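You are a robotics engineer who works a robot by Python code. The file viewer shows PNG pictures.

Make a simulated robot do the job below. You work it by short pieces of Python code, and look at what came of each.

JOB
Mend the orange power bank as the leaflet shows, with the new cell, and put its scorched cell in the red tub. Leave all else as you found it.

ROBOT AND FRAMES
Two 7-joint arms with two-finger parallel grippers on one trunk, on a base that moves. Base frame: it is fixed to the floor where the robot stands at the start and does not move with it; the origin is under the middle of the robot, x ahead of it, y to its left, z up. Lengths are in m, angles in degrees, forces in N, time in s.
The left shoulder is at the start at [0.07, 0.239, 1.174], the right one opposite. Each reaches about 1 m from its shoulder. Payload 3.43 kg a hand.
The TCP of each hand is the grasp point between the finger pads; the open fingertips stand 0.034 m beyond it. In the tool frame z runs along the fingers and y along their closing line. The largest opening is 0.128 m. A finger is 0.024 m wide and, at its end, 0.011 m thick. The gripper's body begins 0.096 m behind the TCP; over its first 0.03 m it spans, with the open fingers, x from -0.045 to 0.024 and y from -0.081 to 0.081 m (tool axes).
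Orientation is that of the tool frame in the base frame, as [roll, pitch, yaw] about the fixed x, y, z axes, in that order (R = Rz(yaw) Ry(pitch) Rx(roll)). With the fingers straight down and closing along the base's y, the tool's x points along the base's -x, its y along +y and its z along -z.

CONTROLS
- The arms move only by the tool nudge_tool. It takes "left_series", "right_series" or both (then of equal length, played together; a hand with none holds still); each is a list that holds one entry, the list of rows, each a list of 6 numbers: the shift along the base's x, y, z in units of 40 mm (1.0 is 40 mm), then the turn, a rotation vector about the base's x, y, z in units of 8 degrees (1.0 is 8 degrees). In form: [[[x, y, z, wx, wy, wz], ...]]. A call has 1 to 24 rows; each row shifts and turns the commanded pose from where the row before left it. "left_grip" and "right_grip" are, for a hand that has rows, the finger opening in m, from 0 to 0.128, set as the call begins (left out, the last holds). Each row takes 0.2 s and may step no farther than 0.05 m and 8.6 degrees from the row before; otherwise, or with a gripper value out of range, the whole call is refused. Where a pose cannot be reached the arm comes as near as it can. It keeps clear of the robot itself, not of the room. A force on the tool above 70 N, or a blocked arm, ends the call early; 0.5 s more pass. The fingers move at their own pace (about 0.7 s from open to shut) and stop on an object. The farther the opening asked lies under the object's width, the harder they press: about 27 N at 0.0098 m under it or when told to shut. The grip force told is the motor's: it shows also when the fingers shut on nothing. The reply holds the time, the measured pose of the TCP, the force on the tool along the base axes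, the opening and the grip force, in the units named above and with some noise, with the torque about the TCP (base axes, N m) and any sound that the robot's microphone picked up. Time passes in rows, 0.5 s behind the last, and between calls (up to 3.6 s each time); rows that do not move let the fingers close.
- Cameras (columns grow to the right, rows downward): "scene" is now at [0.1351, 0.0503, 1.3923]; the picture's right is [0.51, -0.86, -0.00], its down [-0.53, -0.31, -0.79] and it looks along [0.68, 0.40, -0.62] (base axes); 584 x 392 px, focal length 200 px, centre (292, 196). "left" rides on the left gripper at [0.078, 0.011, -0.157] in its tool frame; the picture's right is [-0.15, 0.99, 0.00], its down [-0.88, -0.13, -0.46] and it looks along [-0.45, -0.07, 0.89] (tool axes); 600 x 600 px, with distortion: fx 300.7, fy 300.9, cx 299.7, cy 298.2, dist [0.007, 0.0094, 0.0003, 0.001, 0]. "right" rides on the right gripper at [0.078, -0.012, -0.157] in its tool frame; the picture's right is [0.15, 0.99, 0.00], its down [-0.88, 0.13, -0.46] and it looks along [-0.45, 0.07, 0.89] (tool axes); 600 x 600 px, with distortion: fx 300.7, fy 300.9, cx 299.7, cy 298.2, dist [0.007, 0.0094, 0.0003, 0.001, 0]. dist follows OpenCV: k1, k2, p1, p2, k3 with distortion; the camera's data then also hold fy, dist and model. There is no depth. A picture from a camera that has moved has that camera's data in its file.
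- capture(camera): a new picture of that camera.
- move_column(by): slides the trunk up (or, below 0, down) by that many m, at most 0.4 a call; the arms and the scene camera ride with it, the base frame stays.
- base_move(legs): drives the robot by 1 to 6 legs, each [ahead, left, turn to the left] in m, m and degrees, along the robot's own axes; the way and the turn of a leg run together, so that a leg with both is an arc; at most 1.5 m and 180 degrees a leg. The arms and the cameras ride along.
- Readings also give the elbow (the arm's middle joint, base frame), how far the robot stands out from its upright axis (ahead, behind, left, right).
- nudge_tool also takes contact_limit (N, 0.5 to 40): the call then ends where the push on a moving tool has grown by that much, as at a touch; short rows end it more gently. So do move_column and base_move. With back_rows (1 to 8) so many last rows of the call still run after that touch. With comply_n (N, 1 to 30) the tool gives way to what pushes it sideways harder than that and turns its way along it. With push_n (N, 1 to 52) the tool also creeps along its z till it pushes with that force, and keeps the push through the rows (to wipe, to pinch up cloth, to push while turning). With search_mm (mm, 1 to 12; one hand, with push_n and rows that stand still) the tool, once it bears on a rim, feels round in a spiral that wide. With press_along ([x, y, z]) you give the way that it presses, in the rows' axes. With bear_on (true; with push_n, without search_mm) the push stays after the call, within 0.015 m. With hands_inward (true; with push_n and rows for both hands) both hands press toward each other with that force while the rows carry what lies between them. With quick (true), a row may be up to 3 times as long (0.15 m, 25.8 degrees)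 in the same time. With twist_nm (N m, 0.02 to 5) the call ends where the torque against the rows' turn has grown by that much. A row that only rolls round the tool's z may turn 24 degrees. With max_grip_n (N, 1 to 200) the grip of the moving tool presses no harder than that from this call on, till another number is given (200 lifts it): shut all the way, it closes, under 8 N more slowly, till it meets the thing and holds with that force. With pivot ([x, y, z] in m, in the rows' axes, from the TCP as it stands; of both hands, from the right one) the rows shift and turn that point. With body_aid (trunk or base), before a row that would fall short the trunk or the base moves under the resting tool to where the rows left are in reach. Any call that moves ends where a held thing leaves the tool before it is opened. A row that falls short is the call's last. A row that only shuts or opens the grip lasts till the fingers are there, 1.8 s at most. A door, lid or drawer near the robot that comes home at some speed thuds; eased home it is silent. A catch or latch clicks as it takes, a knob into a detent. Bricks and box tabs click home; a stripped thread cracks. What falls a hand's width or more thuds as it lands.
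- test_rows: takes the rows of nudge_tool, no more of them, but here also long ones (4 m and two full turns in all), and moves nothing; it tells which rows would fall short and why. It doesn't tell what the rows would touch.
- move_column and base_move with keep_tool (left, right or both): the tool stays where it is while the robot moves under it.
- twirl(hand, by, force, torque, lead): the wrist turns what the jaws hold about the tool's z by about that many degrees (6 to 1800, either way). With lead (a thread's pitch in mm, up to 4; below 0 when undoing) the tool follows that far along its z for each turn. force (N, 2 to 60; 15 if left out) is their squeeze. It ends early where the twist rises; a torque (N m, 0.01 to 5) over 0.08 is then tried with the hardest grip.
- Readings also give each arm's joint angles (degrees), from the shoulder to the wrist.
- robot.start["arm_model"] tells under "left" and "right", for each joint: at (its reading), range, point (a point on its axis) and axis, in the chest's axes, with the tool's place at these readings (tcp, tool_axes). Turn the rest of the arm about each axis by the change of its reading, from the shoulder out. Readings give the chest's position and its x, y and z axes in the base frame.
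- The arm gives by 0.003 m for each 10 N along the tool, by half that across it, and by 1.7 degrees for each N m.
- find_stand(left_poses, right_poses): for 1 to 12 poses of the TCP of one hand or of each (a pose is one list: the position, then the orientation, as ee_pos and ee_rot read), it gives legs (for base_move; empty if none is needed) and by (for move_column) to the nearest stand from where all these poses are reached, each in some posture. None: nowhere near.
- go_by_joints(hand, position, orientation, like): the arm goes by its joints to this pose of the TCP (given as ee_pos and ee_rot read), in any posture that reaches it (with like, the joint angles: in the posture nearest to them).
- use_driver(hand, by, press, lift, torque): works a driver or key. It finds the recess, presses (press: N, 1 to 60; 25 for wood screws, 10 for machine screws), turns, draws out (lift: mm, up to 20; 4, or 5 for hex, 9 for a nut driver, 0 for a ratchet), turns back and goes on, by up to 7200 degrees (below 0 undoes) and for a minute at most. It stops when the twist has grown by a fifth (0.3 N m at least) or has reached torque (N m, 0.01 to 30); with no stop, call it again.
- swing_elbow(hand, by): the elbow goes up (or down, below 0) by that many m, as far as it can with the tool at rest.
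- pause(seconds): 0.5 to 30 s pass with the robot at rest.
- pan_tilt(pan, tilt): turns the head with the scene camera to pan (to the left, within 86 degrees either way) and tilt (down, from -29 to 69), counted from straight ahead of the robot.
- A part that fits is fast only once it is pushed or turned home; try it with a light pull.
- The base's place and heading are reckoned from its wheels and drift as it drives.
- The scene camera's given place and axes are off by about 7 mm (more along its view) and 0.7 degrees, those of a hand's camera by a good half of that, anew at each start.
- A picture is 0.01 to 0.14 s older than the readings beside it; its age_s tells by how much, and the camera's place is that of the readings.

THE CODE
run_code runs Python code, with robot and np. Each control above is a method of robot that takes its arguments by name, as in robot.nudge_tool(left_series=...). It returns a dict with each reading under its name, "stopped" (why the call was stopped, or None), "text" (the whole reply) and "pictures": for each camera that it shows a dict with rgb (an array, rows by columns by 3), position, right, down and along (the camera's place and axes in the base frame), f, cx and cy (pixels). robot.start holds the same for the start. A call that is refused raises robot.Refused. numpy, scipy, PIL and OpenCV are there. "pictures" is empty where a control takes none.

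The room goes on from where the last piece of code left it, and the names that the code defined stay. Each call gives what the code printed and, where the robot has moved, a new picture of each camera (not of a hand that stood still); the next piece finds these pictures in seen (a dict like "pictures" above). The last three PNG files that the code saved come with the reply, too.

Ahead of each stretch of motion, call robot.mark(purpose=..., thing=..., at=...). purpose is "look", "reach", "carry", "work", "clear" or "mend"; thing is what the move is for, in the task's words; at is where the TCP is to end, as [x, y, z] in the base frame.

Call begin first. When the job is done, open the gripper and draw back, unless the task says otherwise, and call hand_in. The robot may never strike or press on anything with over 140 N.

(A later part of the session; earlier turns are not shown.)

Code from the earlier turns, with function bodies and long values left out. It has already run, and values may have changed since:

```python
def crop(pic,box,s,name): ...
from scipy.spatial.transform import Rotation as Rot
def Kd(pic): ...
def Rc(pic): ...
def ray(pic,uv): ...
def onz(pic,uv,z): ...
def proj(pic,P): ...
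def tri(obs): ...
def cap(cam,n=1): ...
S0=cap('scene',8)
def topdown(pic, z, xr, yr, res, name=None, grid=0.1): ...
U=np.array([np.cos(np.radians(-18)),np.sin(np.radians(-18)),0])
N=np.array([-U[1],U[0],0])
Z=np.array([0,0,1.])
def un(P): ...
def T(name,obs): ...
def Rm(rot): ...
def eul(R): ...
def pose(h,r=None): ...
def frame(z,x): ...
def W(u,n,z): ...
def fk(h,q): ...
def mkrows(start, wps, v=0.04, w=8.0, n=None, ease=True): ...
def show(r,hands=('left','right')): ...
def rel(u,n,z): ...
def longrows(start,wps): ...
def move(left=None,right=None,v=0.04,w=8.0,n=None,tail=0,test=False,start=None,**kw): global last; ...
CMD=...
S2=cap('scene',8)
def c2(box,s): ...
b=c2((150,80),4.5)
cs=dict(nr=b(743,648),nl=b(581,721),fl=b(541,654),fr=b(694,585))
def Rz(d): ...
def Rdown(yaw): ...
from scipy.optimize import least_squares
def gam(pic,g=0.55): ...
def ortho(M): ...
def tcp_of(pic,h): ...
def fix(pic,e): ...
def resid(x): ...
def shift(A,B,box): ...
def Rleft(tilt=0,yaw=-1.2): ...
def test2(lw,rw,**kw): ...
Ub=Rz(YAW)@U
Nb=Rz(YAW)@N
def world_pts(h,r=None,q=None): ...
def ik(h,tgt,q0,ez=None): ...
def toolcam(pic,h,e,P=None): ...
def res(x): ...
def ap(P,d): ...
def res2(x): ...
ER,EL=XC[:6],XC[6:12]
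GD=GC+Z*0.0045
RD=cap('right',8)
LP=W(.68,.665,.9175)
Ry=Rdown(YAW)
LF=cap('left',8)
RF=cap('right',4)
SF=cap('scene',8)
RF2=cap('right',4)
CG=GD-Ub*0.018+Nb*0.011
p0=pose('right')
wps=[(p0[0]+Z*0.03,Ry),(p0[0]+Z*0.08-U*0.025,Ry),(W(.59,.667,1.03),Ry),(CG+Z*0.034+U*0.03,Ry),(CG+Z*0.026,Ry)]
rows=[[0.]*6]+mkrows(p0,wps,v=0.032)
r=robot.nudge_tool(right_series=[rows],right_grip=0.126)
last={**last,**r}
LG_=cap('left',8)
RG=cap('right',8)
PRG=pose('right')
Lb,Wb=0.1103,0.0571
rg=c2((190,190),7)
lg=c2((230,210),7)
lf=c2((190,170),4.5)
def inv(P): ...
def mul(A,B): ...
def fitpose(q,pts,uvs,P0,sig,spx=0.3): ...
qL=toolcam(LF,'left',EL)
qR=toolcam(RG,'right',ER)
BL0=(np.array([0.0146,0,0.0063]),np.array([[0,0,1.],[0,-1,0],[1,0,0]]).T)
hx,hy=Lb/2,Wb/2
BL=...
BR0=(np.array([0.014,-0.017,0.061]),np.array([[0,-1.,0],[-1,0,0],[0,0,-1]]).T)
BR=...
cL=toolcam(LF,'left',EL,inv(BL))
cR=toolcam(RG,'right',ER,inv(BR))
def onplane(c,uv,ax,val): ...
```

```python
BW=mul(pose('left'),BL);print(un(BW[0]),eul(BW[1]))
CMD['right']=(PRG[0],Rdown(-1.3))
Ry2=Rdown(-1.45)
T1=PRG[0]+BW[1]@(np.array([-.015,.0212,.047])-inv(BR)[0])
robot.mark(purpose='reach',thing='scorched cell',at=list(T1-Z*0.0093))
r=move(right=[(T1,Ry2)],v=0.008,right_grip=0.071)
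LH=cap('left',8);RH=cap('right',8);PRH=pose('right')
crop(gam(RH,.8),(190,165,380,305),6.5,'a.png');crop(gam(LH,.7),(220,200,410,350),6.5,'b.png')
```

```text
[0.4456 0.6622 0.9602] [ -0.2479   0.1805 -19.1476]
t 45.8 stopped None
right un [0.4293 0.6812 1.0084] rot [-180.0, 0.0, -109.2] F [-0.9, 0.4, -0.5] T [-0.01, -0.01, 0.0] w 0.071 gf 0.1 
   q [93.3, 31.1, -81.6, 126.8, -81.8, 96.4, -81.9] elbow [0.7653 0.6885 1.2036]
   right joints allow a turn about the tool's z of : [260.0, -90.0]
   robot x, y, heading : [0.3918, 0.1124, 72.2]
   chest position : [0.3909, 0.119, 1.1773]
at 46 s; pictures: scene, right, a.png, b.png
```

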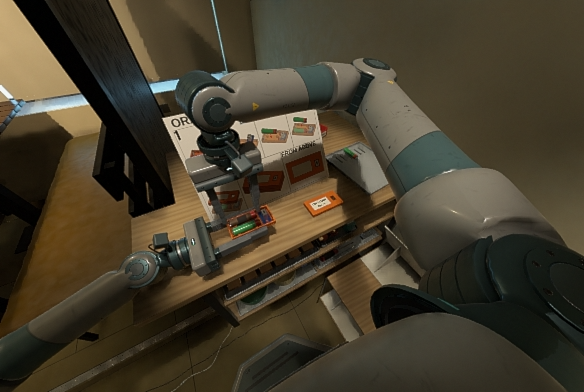

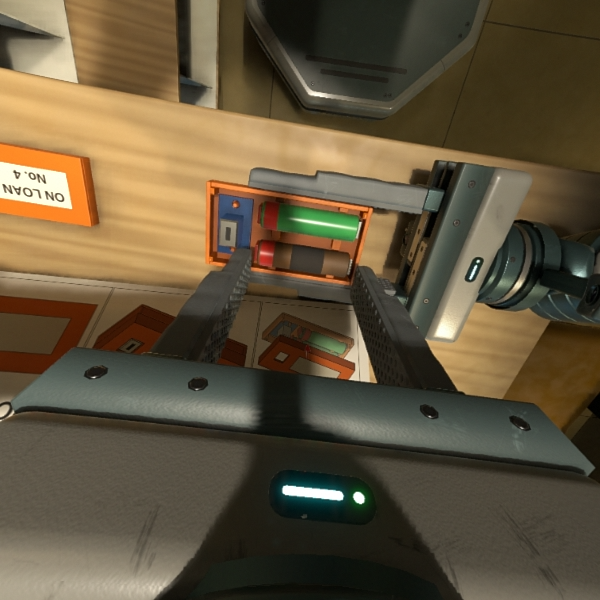

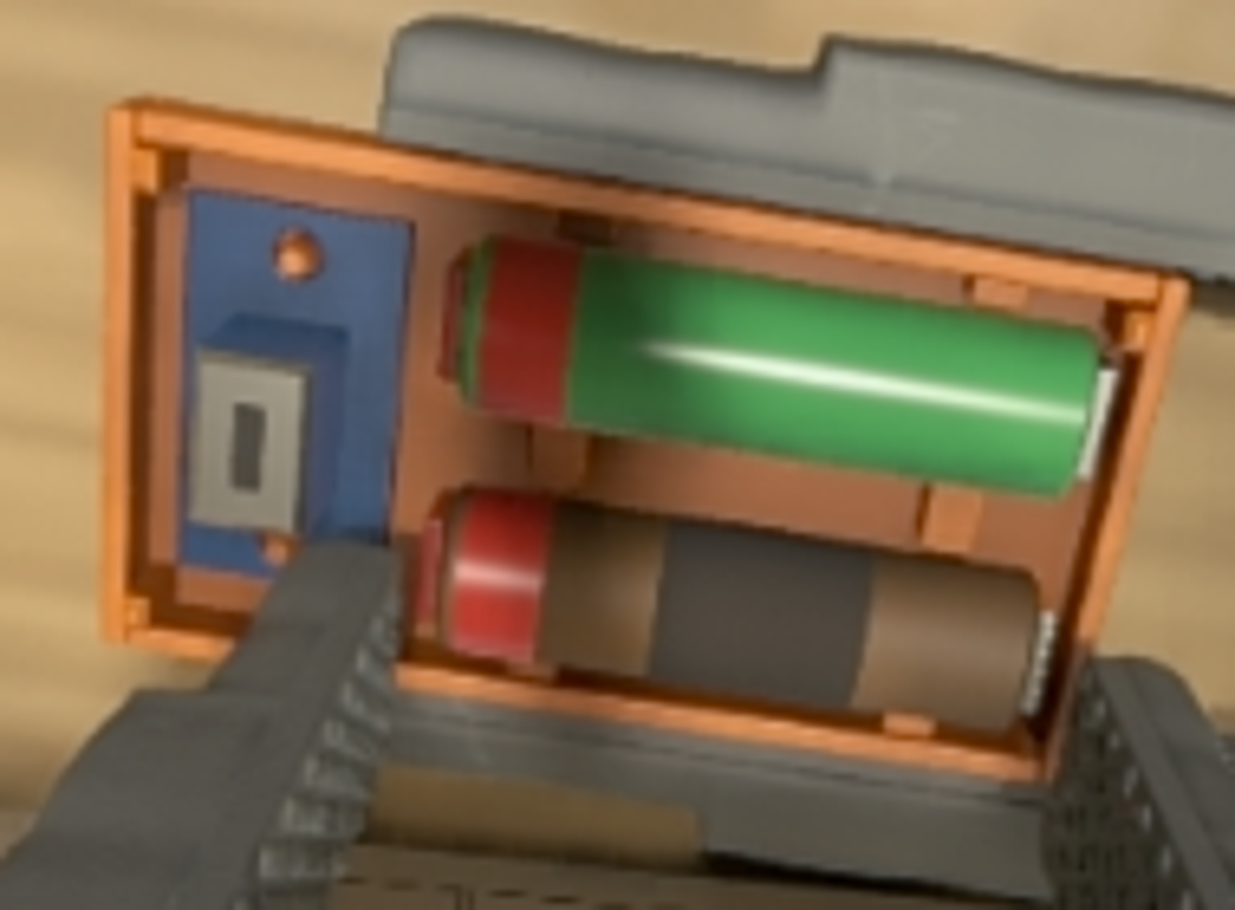

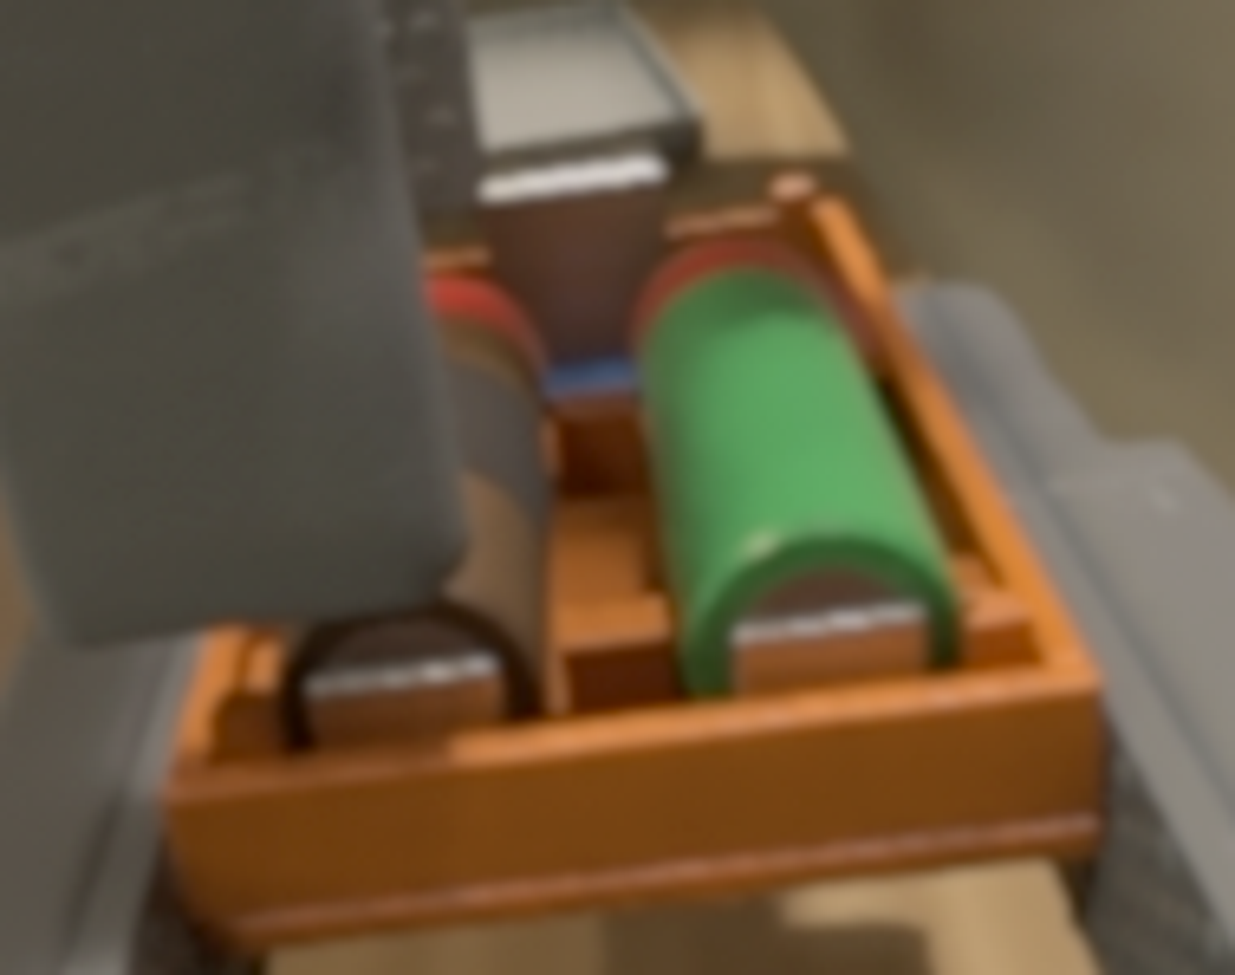

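```python
rh=c2((190,165),6.5);lh=c2((220,200),6.5)
RIM=[(-hx,hy,0),(-hx,-hy,0),(hx,-hy,0),(hx,hy,0)]
BRH=fitpose(qR,RIM,[rh(1051,784),rh(1189,283),rh(107,110),rh(104,640)],mul(inv(PRH),BW),np.array([.003]*3+[.005]*3))
TB=inv(BRH);print('TCP in B',TB[0]*1000,TB[1]);print('kin',mul(inv(BW),PRH)[0]*1000)
cR=toolcam(RH,'right',ER,TB)
P,e=tri([(cL,lh(480,207)),(cR,rh(401,552))]);print('port-side tip corner',P*1000,e)
print(onplane(cR,rh(401,552),2,TB[0][2]-.034)*1000,onplane(cR,rh(1083,657),2,TB[0][2]-.034)*1000)
print(onplane(cL,lh(467,555),0,-.050)*1000)
print('cell ends',[onplane(cR,u_,2,.0086)*1000 for u_ in(rh(443,590),rh(1026,680))])
```

```text
fit [-1.4354 -0.4021 -0.7869] [-0.217   0.1519 -0.3643] [ 0.8 -0.2 -0.6  0.2  0.2 -0.3 -0.2  0.2]
TCP in B [-15.6063  18.5871  49.0778] [[ 0.0055 -1.      0.0058]
 [-1.     -0.0054  0.0081]
 [-0.0081 -0.0058 -1.    ]]
kin [-16.7925  18.4693  48.261 ]
port-side tip corner [20.7845  7.9627 13.5422] [array([-0., -0.]), array([ 0., -0.])]
[20.5867  7.454  15.0778] [-50.9051   7.6081  15.0778]
[-50.       7.7088  11.2704]
cell ends [array([16.6489, 13.2149,  8.6   ]), array([-47.0061,  13.4401,   8.6   ])]
at 46 s; pictures: none, as the robot has not moved
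```

```python
T2=T1+BW[1]@np.array([0.0,.0016,-.0103])
robot.mark(purpose='reach',thing='scorched cell',at=list(T2))
r=move(right=[(T1+BW[1]@np.array([0,.0016,-.002]),Ry2),(T2,Ry2)],v=0.0025,tail=2,contact_limit=2.5)
LI=cap('left',8);RI=cap('right',8);PRI=pose('right')
crop(gam(RI,.8),(190,165,390,305),6.2,'a.png');crop(gam(LI,.7),(220,200,410,350),6.5,'b.png')
```

```text
t 47.9 stopped stopped in row 8 (right hand): the force on the tool changed by as much as was asked; the commanded pose now lies on the row's line, as far along as the tool got
right un [0.4297 0.683  0.9993] rot [-180.0, 0.1, -109.2] F [0.5, -0.2, 0.6] T [0.01, 0.02, -0.01] w 0.071 gf 0.0 
   q [92.3, 31.3, -82.1, 127.0, -83.2, 96.0, -82.1] elbow [0.7642 0.6866 1.1971]
   left_mean force : [0.46, -0.49, -4.0]
   right_mean force : [-0.68, 0.53, 1.59]
   right joints allow a turn about the tool's z of : [260.0, -90.0]
   robot x, y, heading : [0.3918, 0.1124, 72.2]
   chest position : [0.3909, 0.1189, 1.1773]
   stopped in row 8 (right hand) : the force on the tool changed by as much as was asked; the commanded pose now lies on the row's line, as far along as the tool got
at 48 s; pictures: scene, right, left, a.png, b.png
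```

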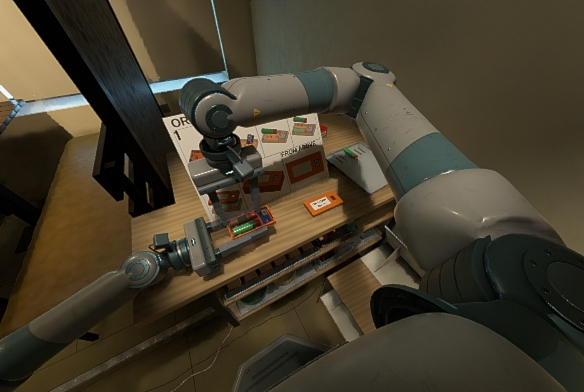

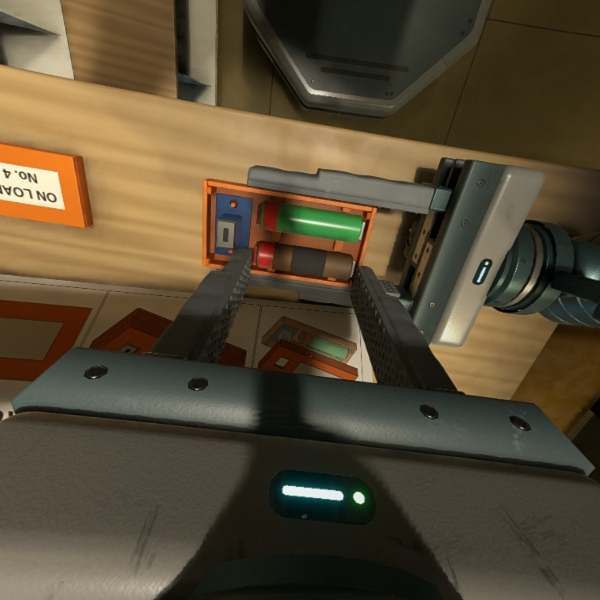

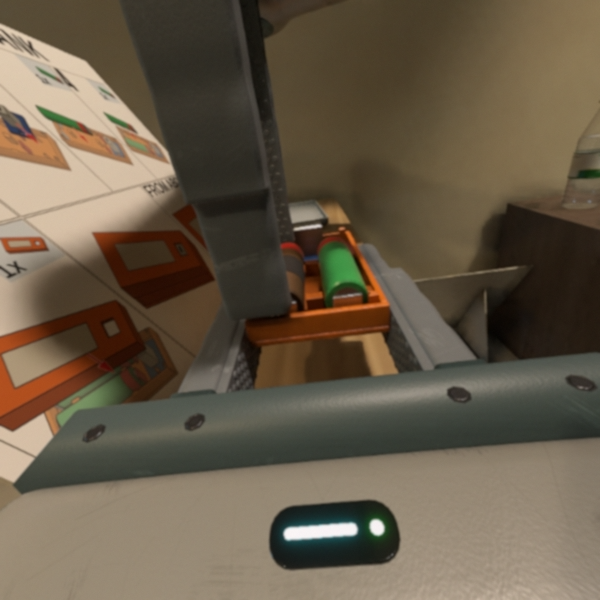

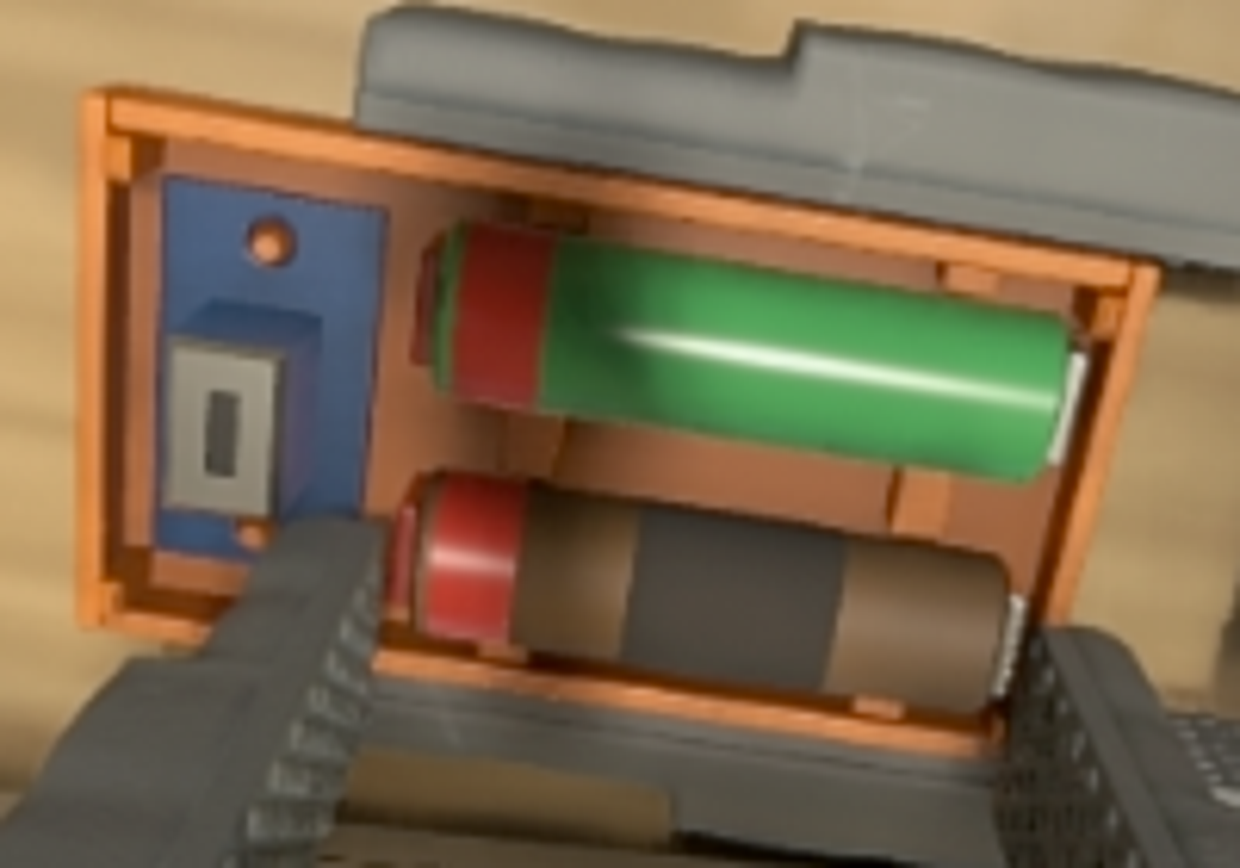

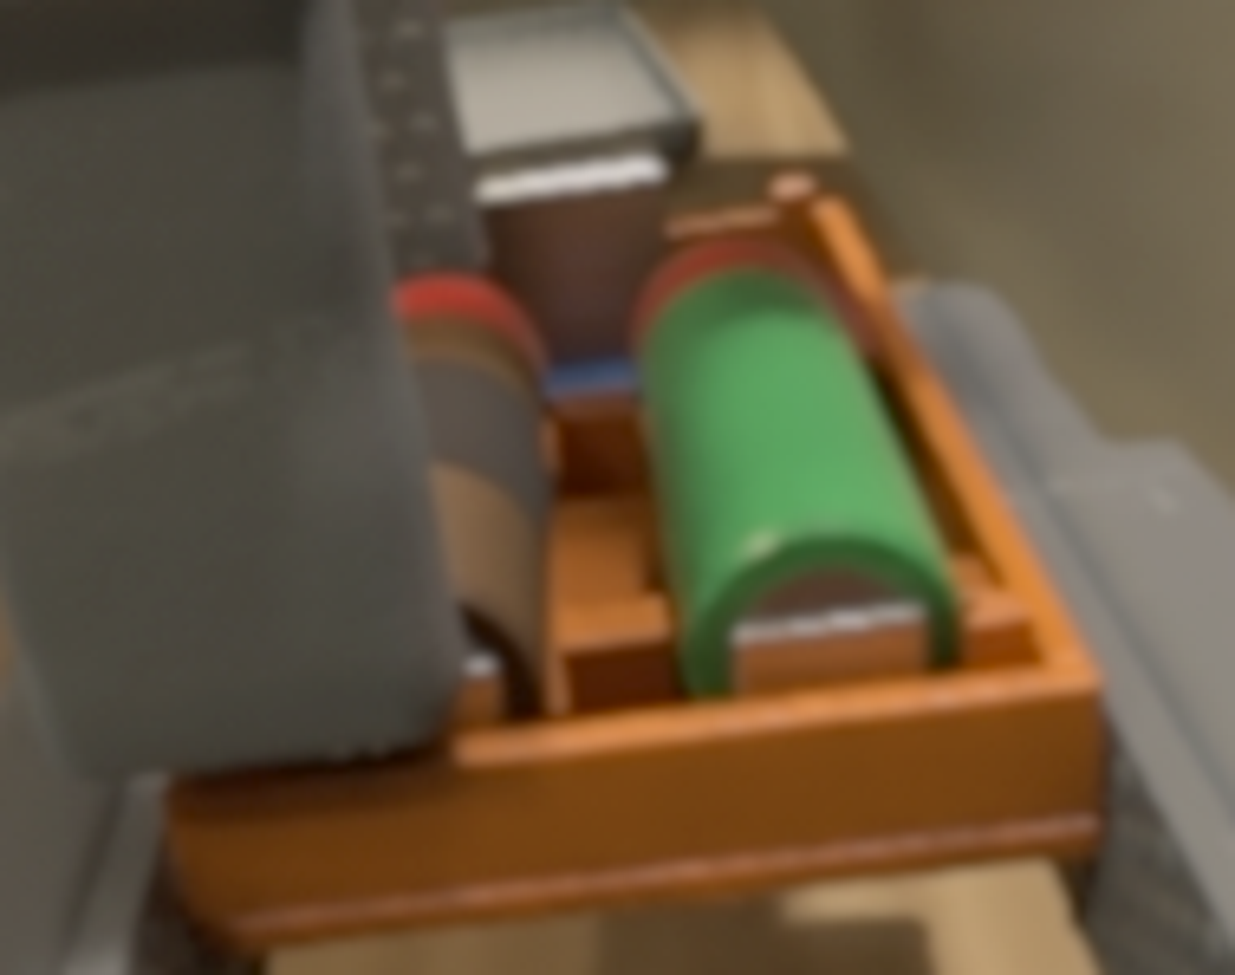

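```python
def step(h,d,n=1,tail=0,**kw):
    global last
    rows=[[float(k) for k in np.r_[np.array(d)/n/0.04,0,0,0]]]*n+[[0.]*6]*tail
    r=robot.nudge_tool(**{h+'_series':[rows]},**kw);last={**last,**r}
    if h in CMD:
        if r['stopped']: CMD.pop(h)
        else: CMD[h]=(CMD[h][0]+np.array(d),CMD[h][1])
    show(r,(h,));return r
r=step('right',Z*0.0009)
r=step('right',[0,0,0],tail=2,right_grip=0.0)
LJ=cap('left',8);RJ=cap('right',8);PRJ=pose('right')
crop(gam(RJ,.8),(190,165,390,305),6.2,'a.png');crop(gam(LJ,.7),(220,200,410,350),6.5,'b.png')
```

```text
t 48.1 stopped None
right un [0.4293 0.6832 0.9993] rot [-180.0, 0.1, -109.2] F [-0.5, -0.5, -0.8] T [0.01, -0.02, 0.0] w 0.071 gf 0.0 
   q [92.3, 31.2, -82.2, 126.9, -83.2, 96.0, -82.1] elbow [0.7649 0.684  1.1984]
   right joints allow a turn about the tool's z of : [260.0, -90.0]
   robot x, y, heading : [0.3918, 0.1124, 72.2]
   chest position : [0.3908, 0.1189, 1.1773]
t 49.1 stopped None
right un [0.4295 0.6832 0.9995] rot [-179.9, 0.0, -109.2] F [0.2, 0.0, 0.0] T [-0.02, -0.06, 0.08] w 0.0639 gf 27.2 
   q [92.3, 31.2, -82.1, 126.8, -83.1, 96.1, -82.2] elbow [0.7649 0.684  1.1984]
   left_mean force : [-0.1, 0.06, -0.58]
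   right_mean force : [0.48, -0.05, -0.08]
   right joints allow a turn about the tool's z of : [260.0, -90.0]
   robot x, y, heading : [0.3918, 0.1124, 72.2]
   chest position : [0.3908, 0.1189, 1.1773]
at 49 s; pictures: scene, right, left, a.png, b.png
```

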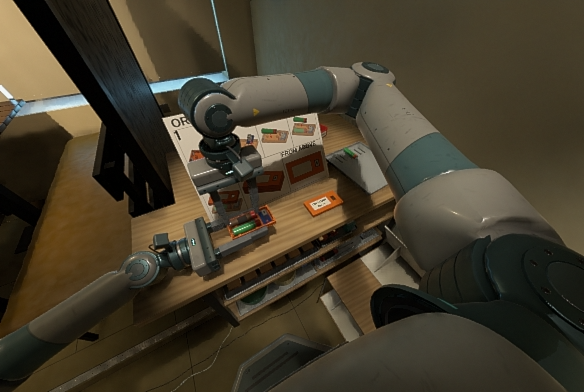

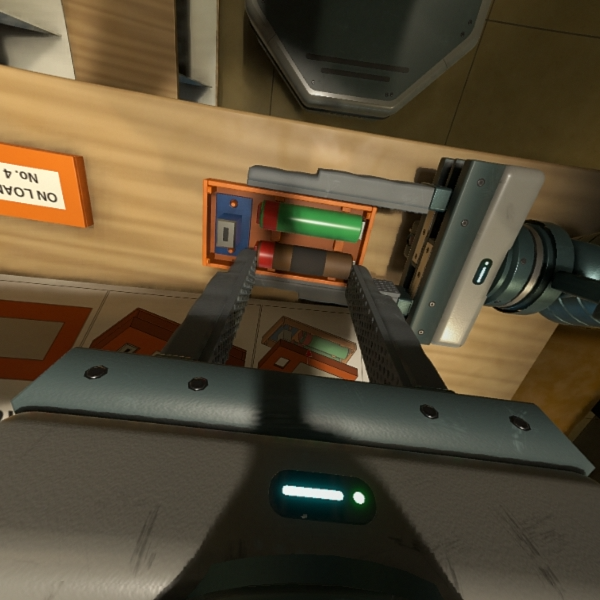

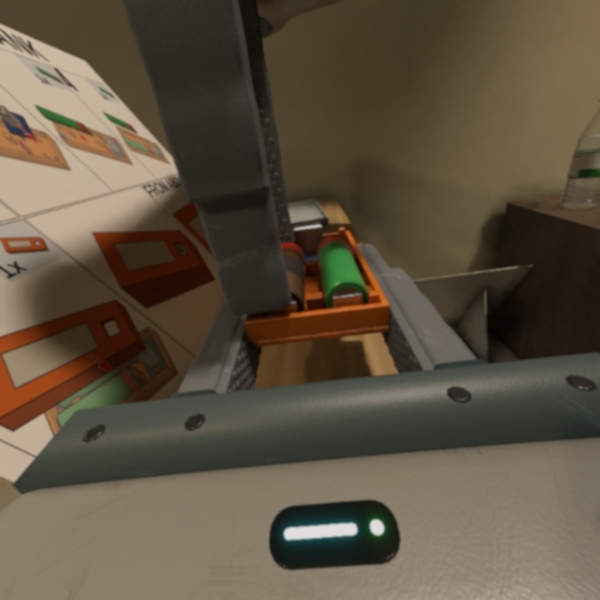

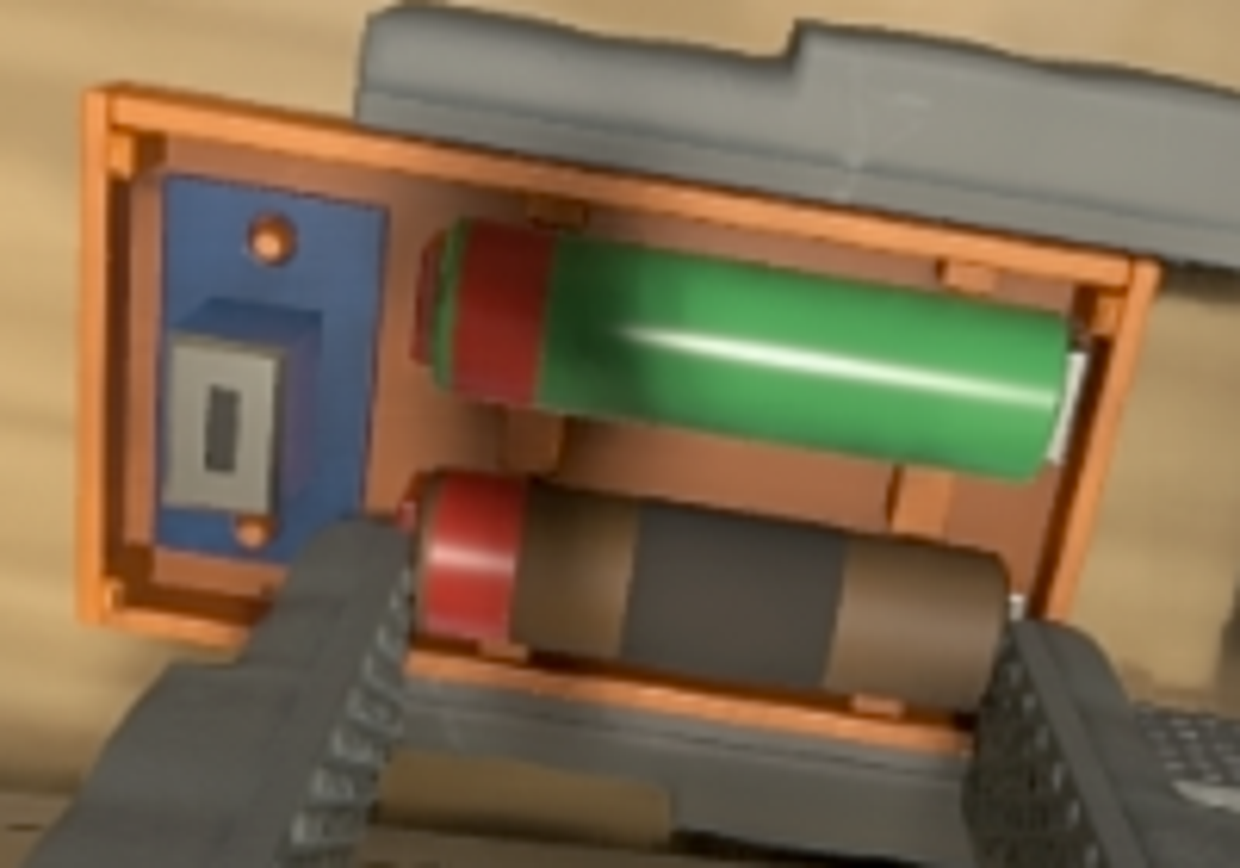

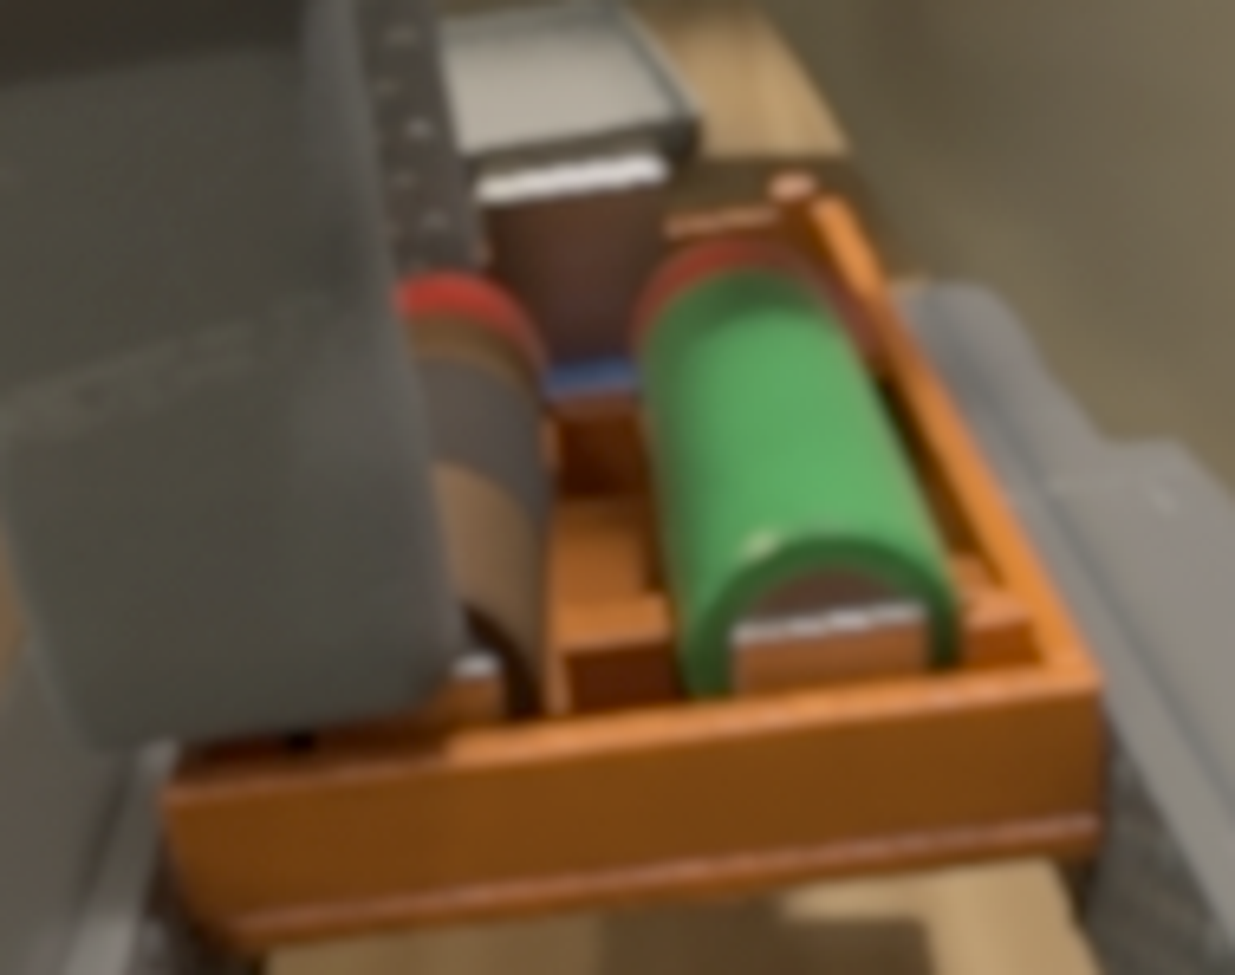

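```python
CMD['right']=PRJ
robot.mark(purpose='work',thing='scorched cell',at=list(PRJ[0]+Z*0.018))
r=step('right',Z*0.018,n=7,tail=1,contact_limit=25)
LK=cap('left',8);RK=cap('right',8);SK=cap('scene',10)
crop(gam(RK,.8),(190,165,390,305),6.2,'a.png');crop(gam(LK,.7),(220,200,410,350),6.5,'b.png');crop(SK,(290,100,400,200),10,'c.png')
```

```text
t 51.0 stopped None
right un [0.4299 0.6839 1.0191] rot [-179.9, -0.1, -109.2] F [0.1, -0.7, -0.6] T [0.01, 0.02, -0.02] w 0.0639 gf 27.1 
   q [93.9, 31.1, -80.8, 126.3, -80.6, 97.1, -82.3] elbow [0.7646 0.6854 1.2105]
   right joints allow a turn about the tool's z of : [260.0, -90.0]
   robot x, y, heading : [0.3918, 0.1124, 72.2]
   chest position : [0.3908, 0.1189, 1.1773]
   heard : pop
at 51 s; pictures: scene, right, left, a.png, b.png, c.png
```

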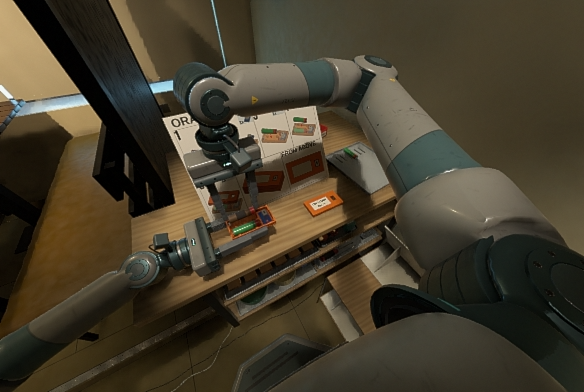

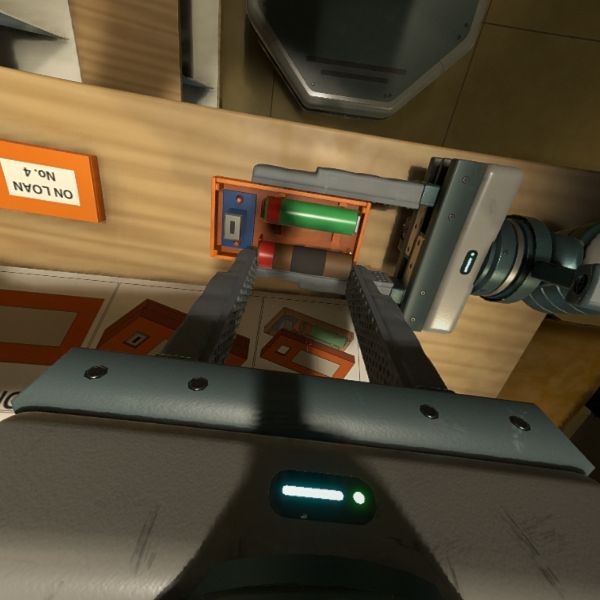

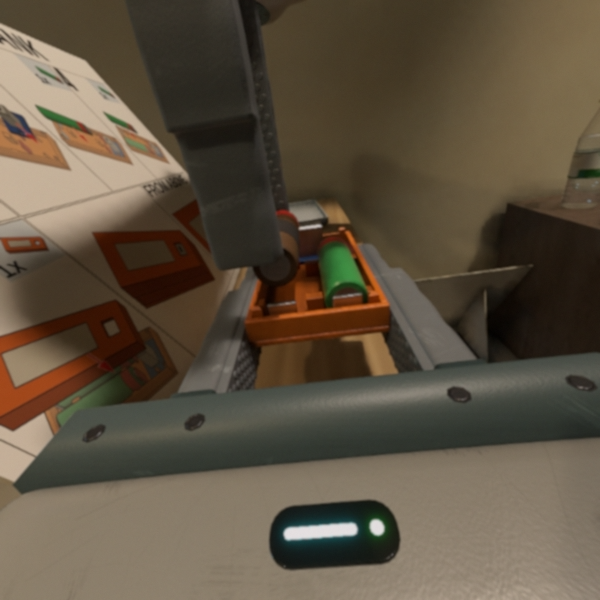

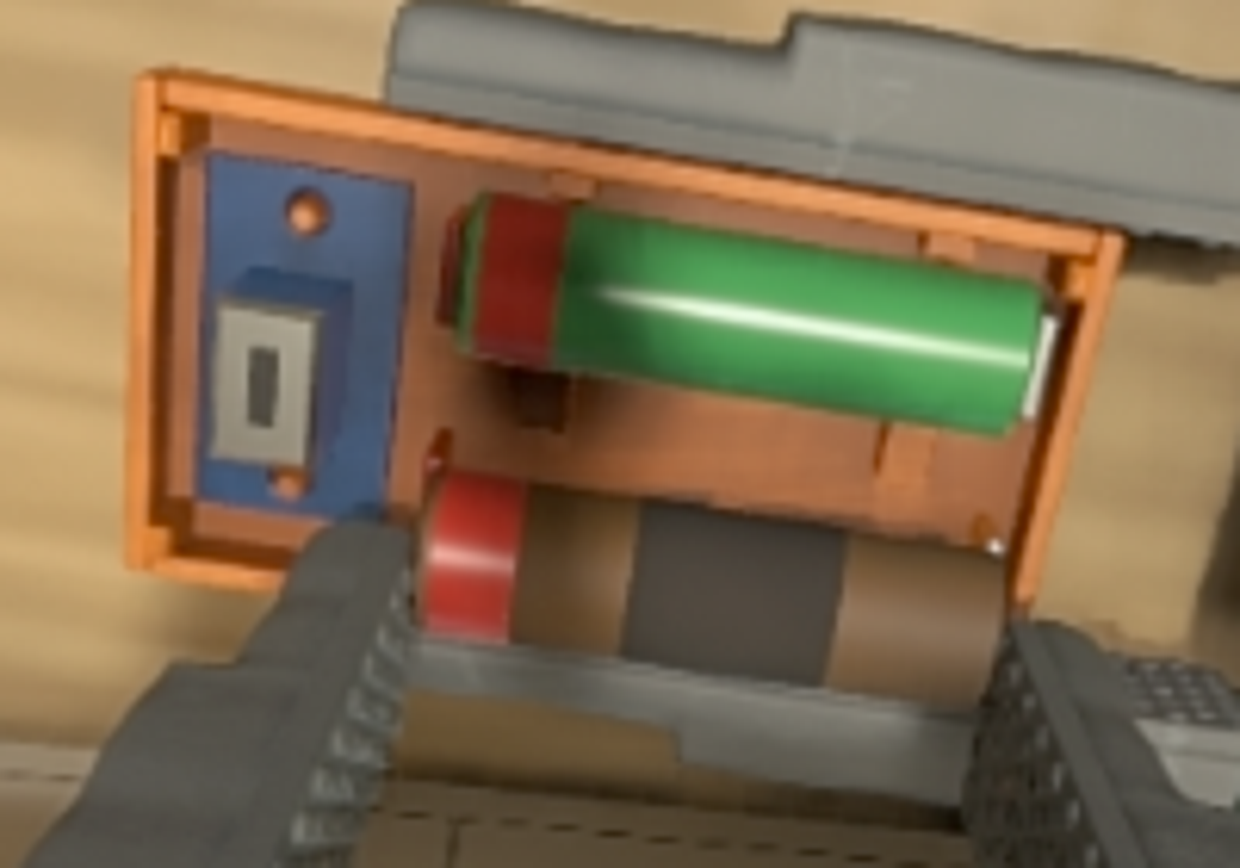

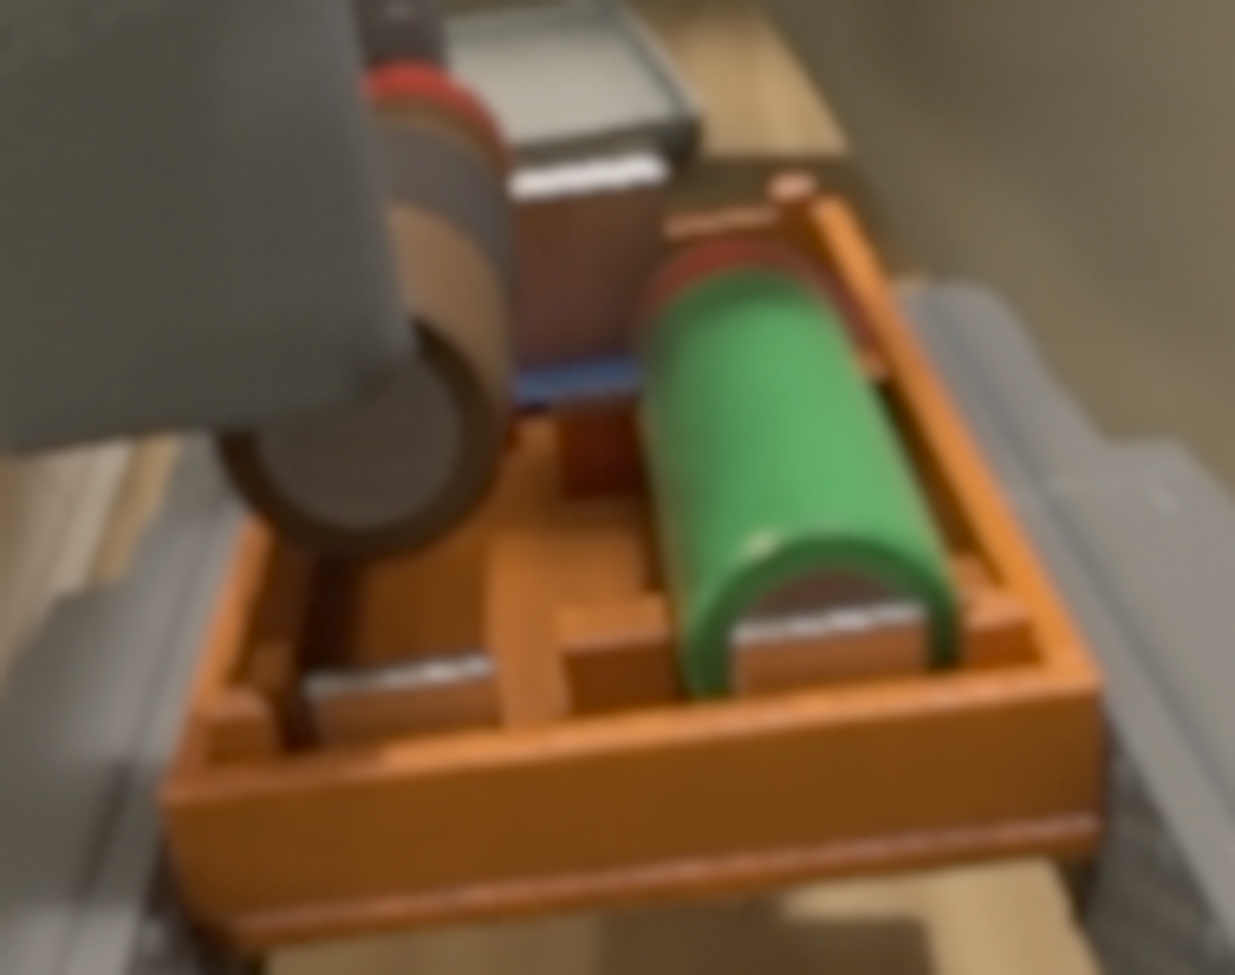

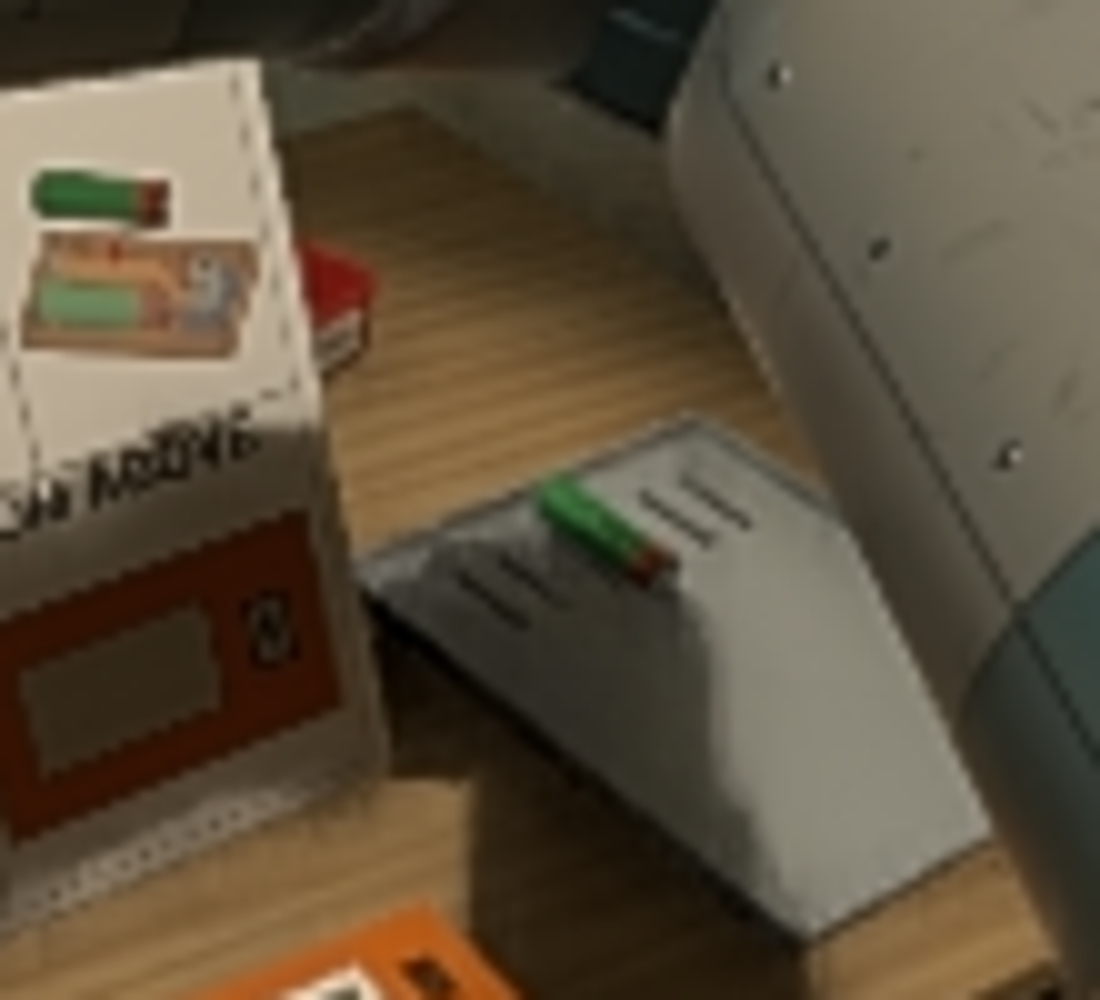

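```python
sk=c2((290,100),10);sf=c2((200,180),8)
ZT=0.8785
# tune the scene camera on known points: shell rim, lid, bank at its first place
pts=[BW[0]+BW[1]@np.array(p) for p in RIM];uvs=[sf(200,326),sf(257,465),sf(607,318),sf(530,200)]
for (i,j),k in{(1,-1):'nr',(-1,-1):'nl',(-1,1):'fl',(1,1):'fr'}.items():
    pts.append(W(.5456,.6302,ZT+.0252)+Ub*i*hx+Nb*j*hy);uvs.append(cs[k])
def f(e): return np.r_[e/np.r_[[.007]*3,[.012]*3],(proj(fix(SK,e),pts[:4])-uvs[:4]).ravel()/.4,(proj(fix(S2,e),pts[4:])-uvs[4:]).ravel()/.5]
s=least_squares(f,np.zeros(6),x_scale=.001);ES=s.x;print(ES,s.fun.round(1))
q=fix(SK,ES)
tb_=un(onz(q,sk(365,350),ZT));print('tub bottom corner',tb_)
o,v=ray(q,sk(378,278));print('tub rim',un(o+v*((tb_[1]-o@N)/(v@N))))
lc=un(onz(q,sk(390,765),ZT));print('leaflet corner',lc)
o,v=ray(q,sk(258,60));print('leaflet top',un(o+v*((lc[0]-o@U)/(v@U))))
qLw=toolcam(LK,'left',EL,pose('left'))
T('leaflet top',[(q,sk(258,60)),(qLw,(88,62))]);T('leaflet bottom',[(q,sk(390,765)),(qLw,(249.5,243))])
print('table far corner',un(onz(q,sk(410,108),ZT)),un(onz(q,sk(700,290),ZT)))
print('cell',un(onz(q,sk(553,497),ZT+.012)),un(onz(q,sk(660,570),ZT+.012)))
print('tray',[un(onz(q,sk(*p),ZT+.01)) for p in((350,572),(692,412),(805,938))])
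def Rt(yaw,tilt,az=0):
    # lean the fingers forward (toward +n turned by az) by tilt
    return Rot.from_rotvec(Rz(az)@U*np.radians(tilt)).as_matrix()@Rdown(yaw)
for yaw,tilt in((0,0),(0,15),(0,25),(-45,20),(-90,0),(-90,20)):
    wps=[(W(.55,.67,1.04),Rt(0,0)),(W(.86,.70,1.04),Rt(yaw*.5,0)),(W(.88,.88,1.04),Rt(yaw,tilt)),(W(.86,1.02,1.0),Rt(yaw,tilt)),(W(.86,1.03,.935),Rt(yaw,tilt))]
    print(yaw,tilt,robot.test_rows(right_series=[longrows(CMD['right'],wps)])['text'])
```

```text
[0.0105 0.0023 0.015  0.0048 0.0047 0.0072] [ 1.5  0.3  2.1  0.4  0.4  0.6  1.2 -0.2  1.1  0.8 -0.2 -0.4  0.5 -2.  -0.9  0.4 -0.7  2.3 -1.3 -0.3 -0.5 -0.1]
tub bottom corner [0.9355 0.9925 0.8785]
tub rim [0.9372 0.9925 0.9135]
leaflet corner [0.7751 0.7611 0.8785]
leaflet top [0.7751 0.8771 1.0883]
leaflet top [0.9744 0.595  1.1175] un [0.7429 0.867  1.1175] [array([-6.1, -6.2]), array([25.7, 15.6])]
leaflet bottom [0.9665 0.4813 0.8845] un [0.7705 0.7564 0.8845] [array([-0., -0.]), array([0.1, 0. ])]
table far corner [1.1022 1.1768 0.8785] [1.1048 0.956  0.8785]
cell [0.9214 0.8482 0.8905] [0.9256 0.7893 0.8905]
tray [array([0.8218, 0.851 , 0.8885]), array([1.0163, 0.8689, 0.8885]), array([0.8337, 0.6177, 0.8885])]
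0 0 right hand would fall short: row 4, 5 (row 4: joint 7 at its end (1 is at the shoulder); short by 0.093 m and 0.0 degrees; no clear posture reaches the last pose from here; it does with the base 0.1 m ahead and 0.0 to the left; it does with the tool turned by [29.0, -9.0, 0.0] degrees about the base axes; with body_aid the robot looks for a place from which the rows are in reach)
0 15 right hand would fall short: row 4, 5 (row 4: joint 7 at its end (1 is at the shoulder); short by 0.014 m and 0.0 degrees; another posture of the arm reaches the last pose; with body_aid the robot looks for a place from which the rows are in reach)
0 25 every row is in reach
-45 20 every row is in reach
-90 0 right hand would fall short: row 4, 5 (row 4: the arm is stretched; short by 0.008 m and 0.0 degrees; no clear posture reaches the last pose from here; it does with the base 0.1 m ahead and 0.0 to the left; it does with the tool turned by [29.0, -9.0, 0.0] degrees about the base axes; with body_aid the robot looks for a place from which the rows are in reach)
-90 20 every row is in reach
at 51 s; pictures: scene
```

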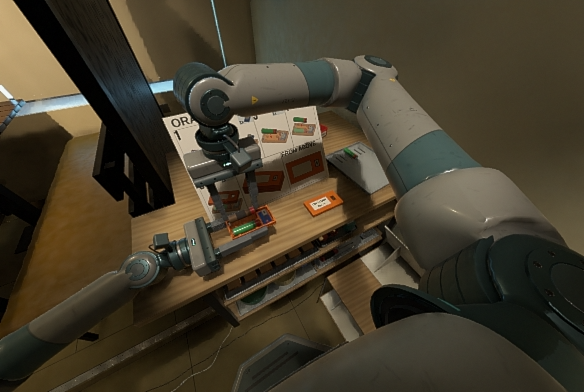

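```python
q0_=fix(S0,ES);qF=fix(SF,ES);q2=fix(S2,ES)
print('S0 table near/far corner',un(onz(q0_,(799/2.2-.5,347/2.2-.5),ZT)),un(onz(q0_,(190+715/7-.5,95+230/7-.5),ZT)),'leaf',un(onz(q0_,(190+765/7-.5,95+472/7-.5),ZT)))
print('S2 table right edge',un(onz(q2,b(1200,372),ZT)),un(onz(q2,b(1050,280),ZT)),un(onz(q2,b(815,140),ZT)))
o,v=ray(qLw,(88,62));print('leaf top',un(o+v*((.772-o@U)/(v@U))))
print('left cam table corner',un(onz(qLw,lf(645,127),ZT)))
T('dresser back corner',[(q0_,(985/2.2,460/2.2)),(qLw,(508,205))])
T('table corner',[(q0_,(799/2.2-.5,347/2.2-.5)),(qLw,lf(645,127))])
q0=np.array(last['right_joint angles'])
WP=[(W(.47,.68,1.035),Rt(-1.3,0)),(W(.62,.69,1.04),Rt(-10,0)),(W(.82,.72,1.04),Rt(-30,0)),(W(.90,.79,1.04),Rt(-45,3)),(W(.91,.90,1.03),Rt(-45,14)),(W(.90,1.01,1.0),Rt(-45,22))]
for wp in WP:
    q0,el=ik('right',wp,q0);print(q0.round(0),el,un(world_pts('right',q=q0)[2][5]))
move(right=WP,test=True)
```

```text
S0 table near/far corner [1.073  0.5728 0.8785] [1.1029 1.1861 0.8785] leaf [0.7789 0.767  0.8785]
S2 table right edge [1.1147 0.6527 0.8785] [1.1113 0.8182 0.8785] [1.0971 1.1697 0.8785]
leaf top [0.772  0.9044 1.1425]
left cam table corner [1.0913 0.5811 0.8785]
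dresser back corner [ 1.0773 -0.2144  0.7879] un [1.0909 0.129  0.7879] [array([ 0.1, -0.6]), array([0.6, 0.9])]
table corner [1.21   0.2166 0.8764] un [1.0839 0.5799 0.8764] [array([-0.1, -0.7]), array([0.9, 1.3])]
[ 95.  37. -79. 128. -78.  98. -86.] [0.8032 0.6643 1.2148] [0.47  0.68  1.271]
[ 95.  58. -78. 128. -78. 101. -98.] [0.9217 0.5555 1.2034] [0.62  0.69  1.276]
[  94.   76.  -78.  111.  -84.  104. -114.] [0.9839 0.4364 1.1915] [0.82  0.72  1.276]
[  94.   73.  -79.   92.  -90.  101. -116.] [0.9758 0.4587 1.1922] [0.9    0.7777 1.2757]
[  92.   65.  -79.   77.  -95.   89. -123.] [0.9492 0.5145 1.1883] [0.91   0.8429 1.259 ]
[  88.   53.  -79.   59.  -98.   76. -130.] [0.898  0.5862 1.1749] [0.9    0.9216 1.2188]
20 every row is in reach
at 51 s; pictures: scene
```

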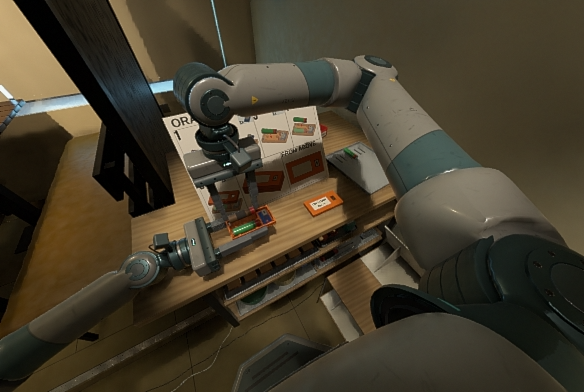

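```python
robot.mark(purpose='carry',thing='scorched cell, to the red tub',at=list(W(.89,1.02,.935)))
r=move(right=WP[:5])
RL=cap('right',6);PRL=pose('right');LL=cap('left',8)
crop(gam(RL,.7),(0,0,600,420),2,'a.png');crop(gam(LL,.7),(220,200,410,350),6.5,'b.png')
```

```text
t 55.8 stopped None
right un [0.9105 0.9005 1.0301] rot [169.7, 9.8, -153.8] F [-0.6, 0.0, -1.0] T [-0.02, -0.05, 0.01] w 0.0639 gf 26.8 
   q [90.6, 65.4, -76.9, 77.7, -95.7, 89.3, -122.8] elbow [0.9471 0.5107 1.186 ]
   right joints allow a turn about the tool's z of : [290.0, -50.0]
   robot x, y, heading : [0.3918, 0.1124, 72.2]
   chest position : [0.3925, 0.1179, 1.1771]
at 56 s; pictures: scene, right, left, a.png, b.png
```

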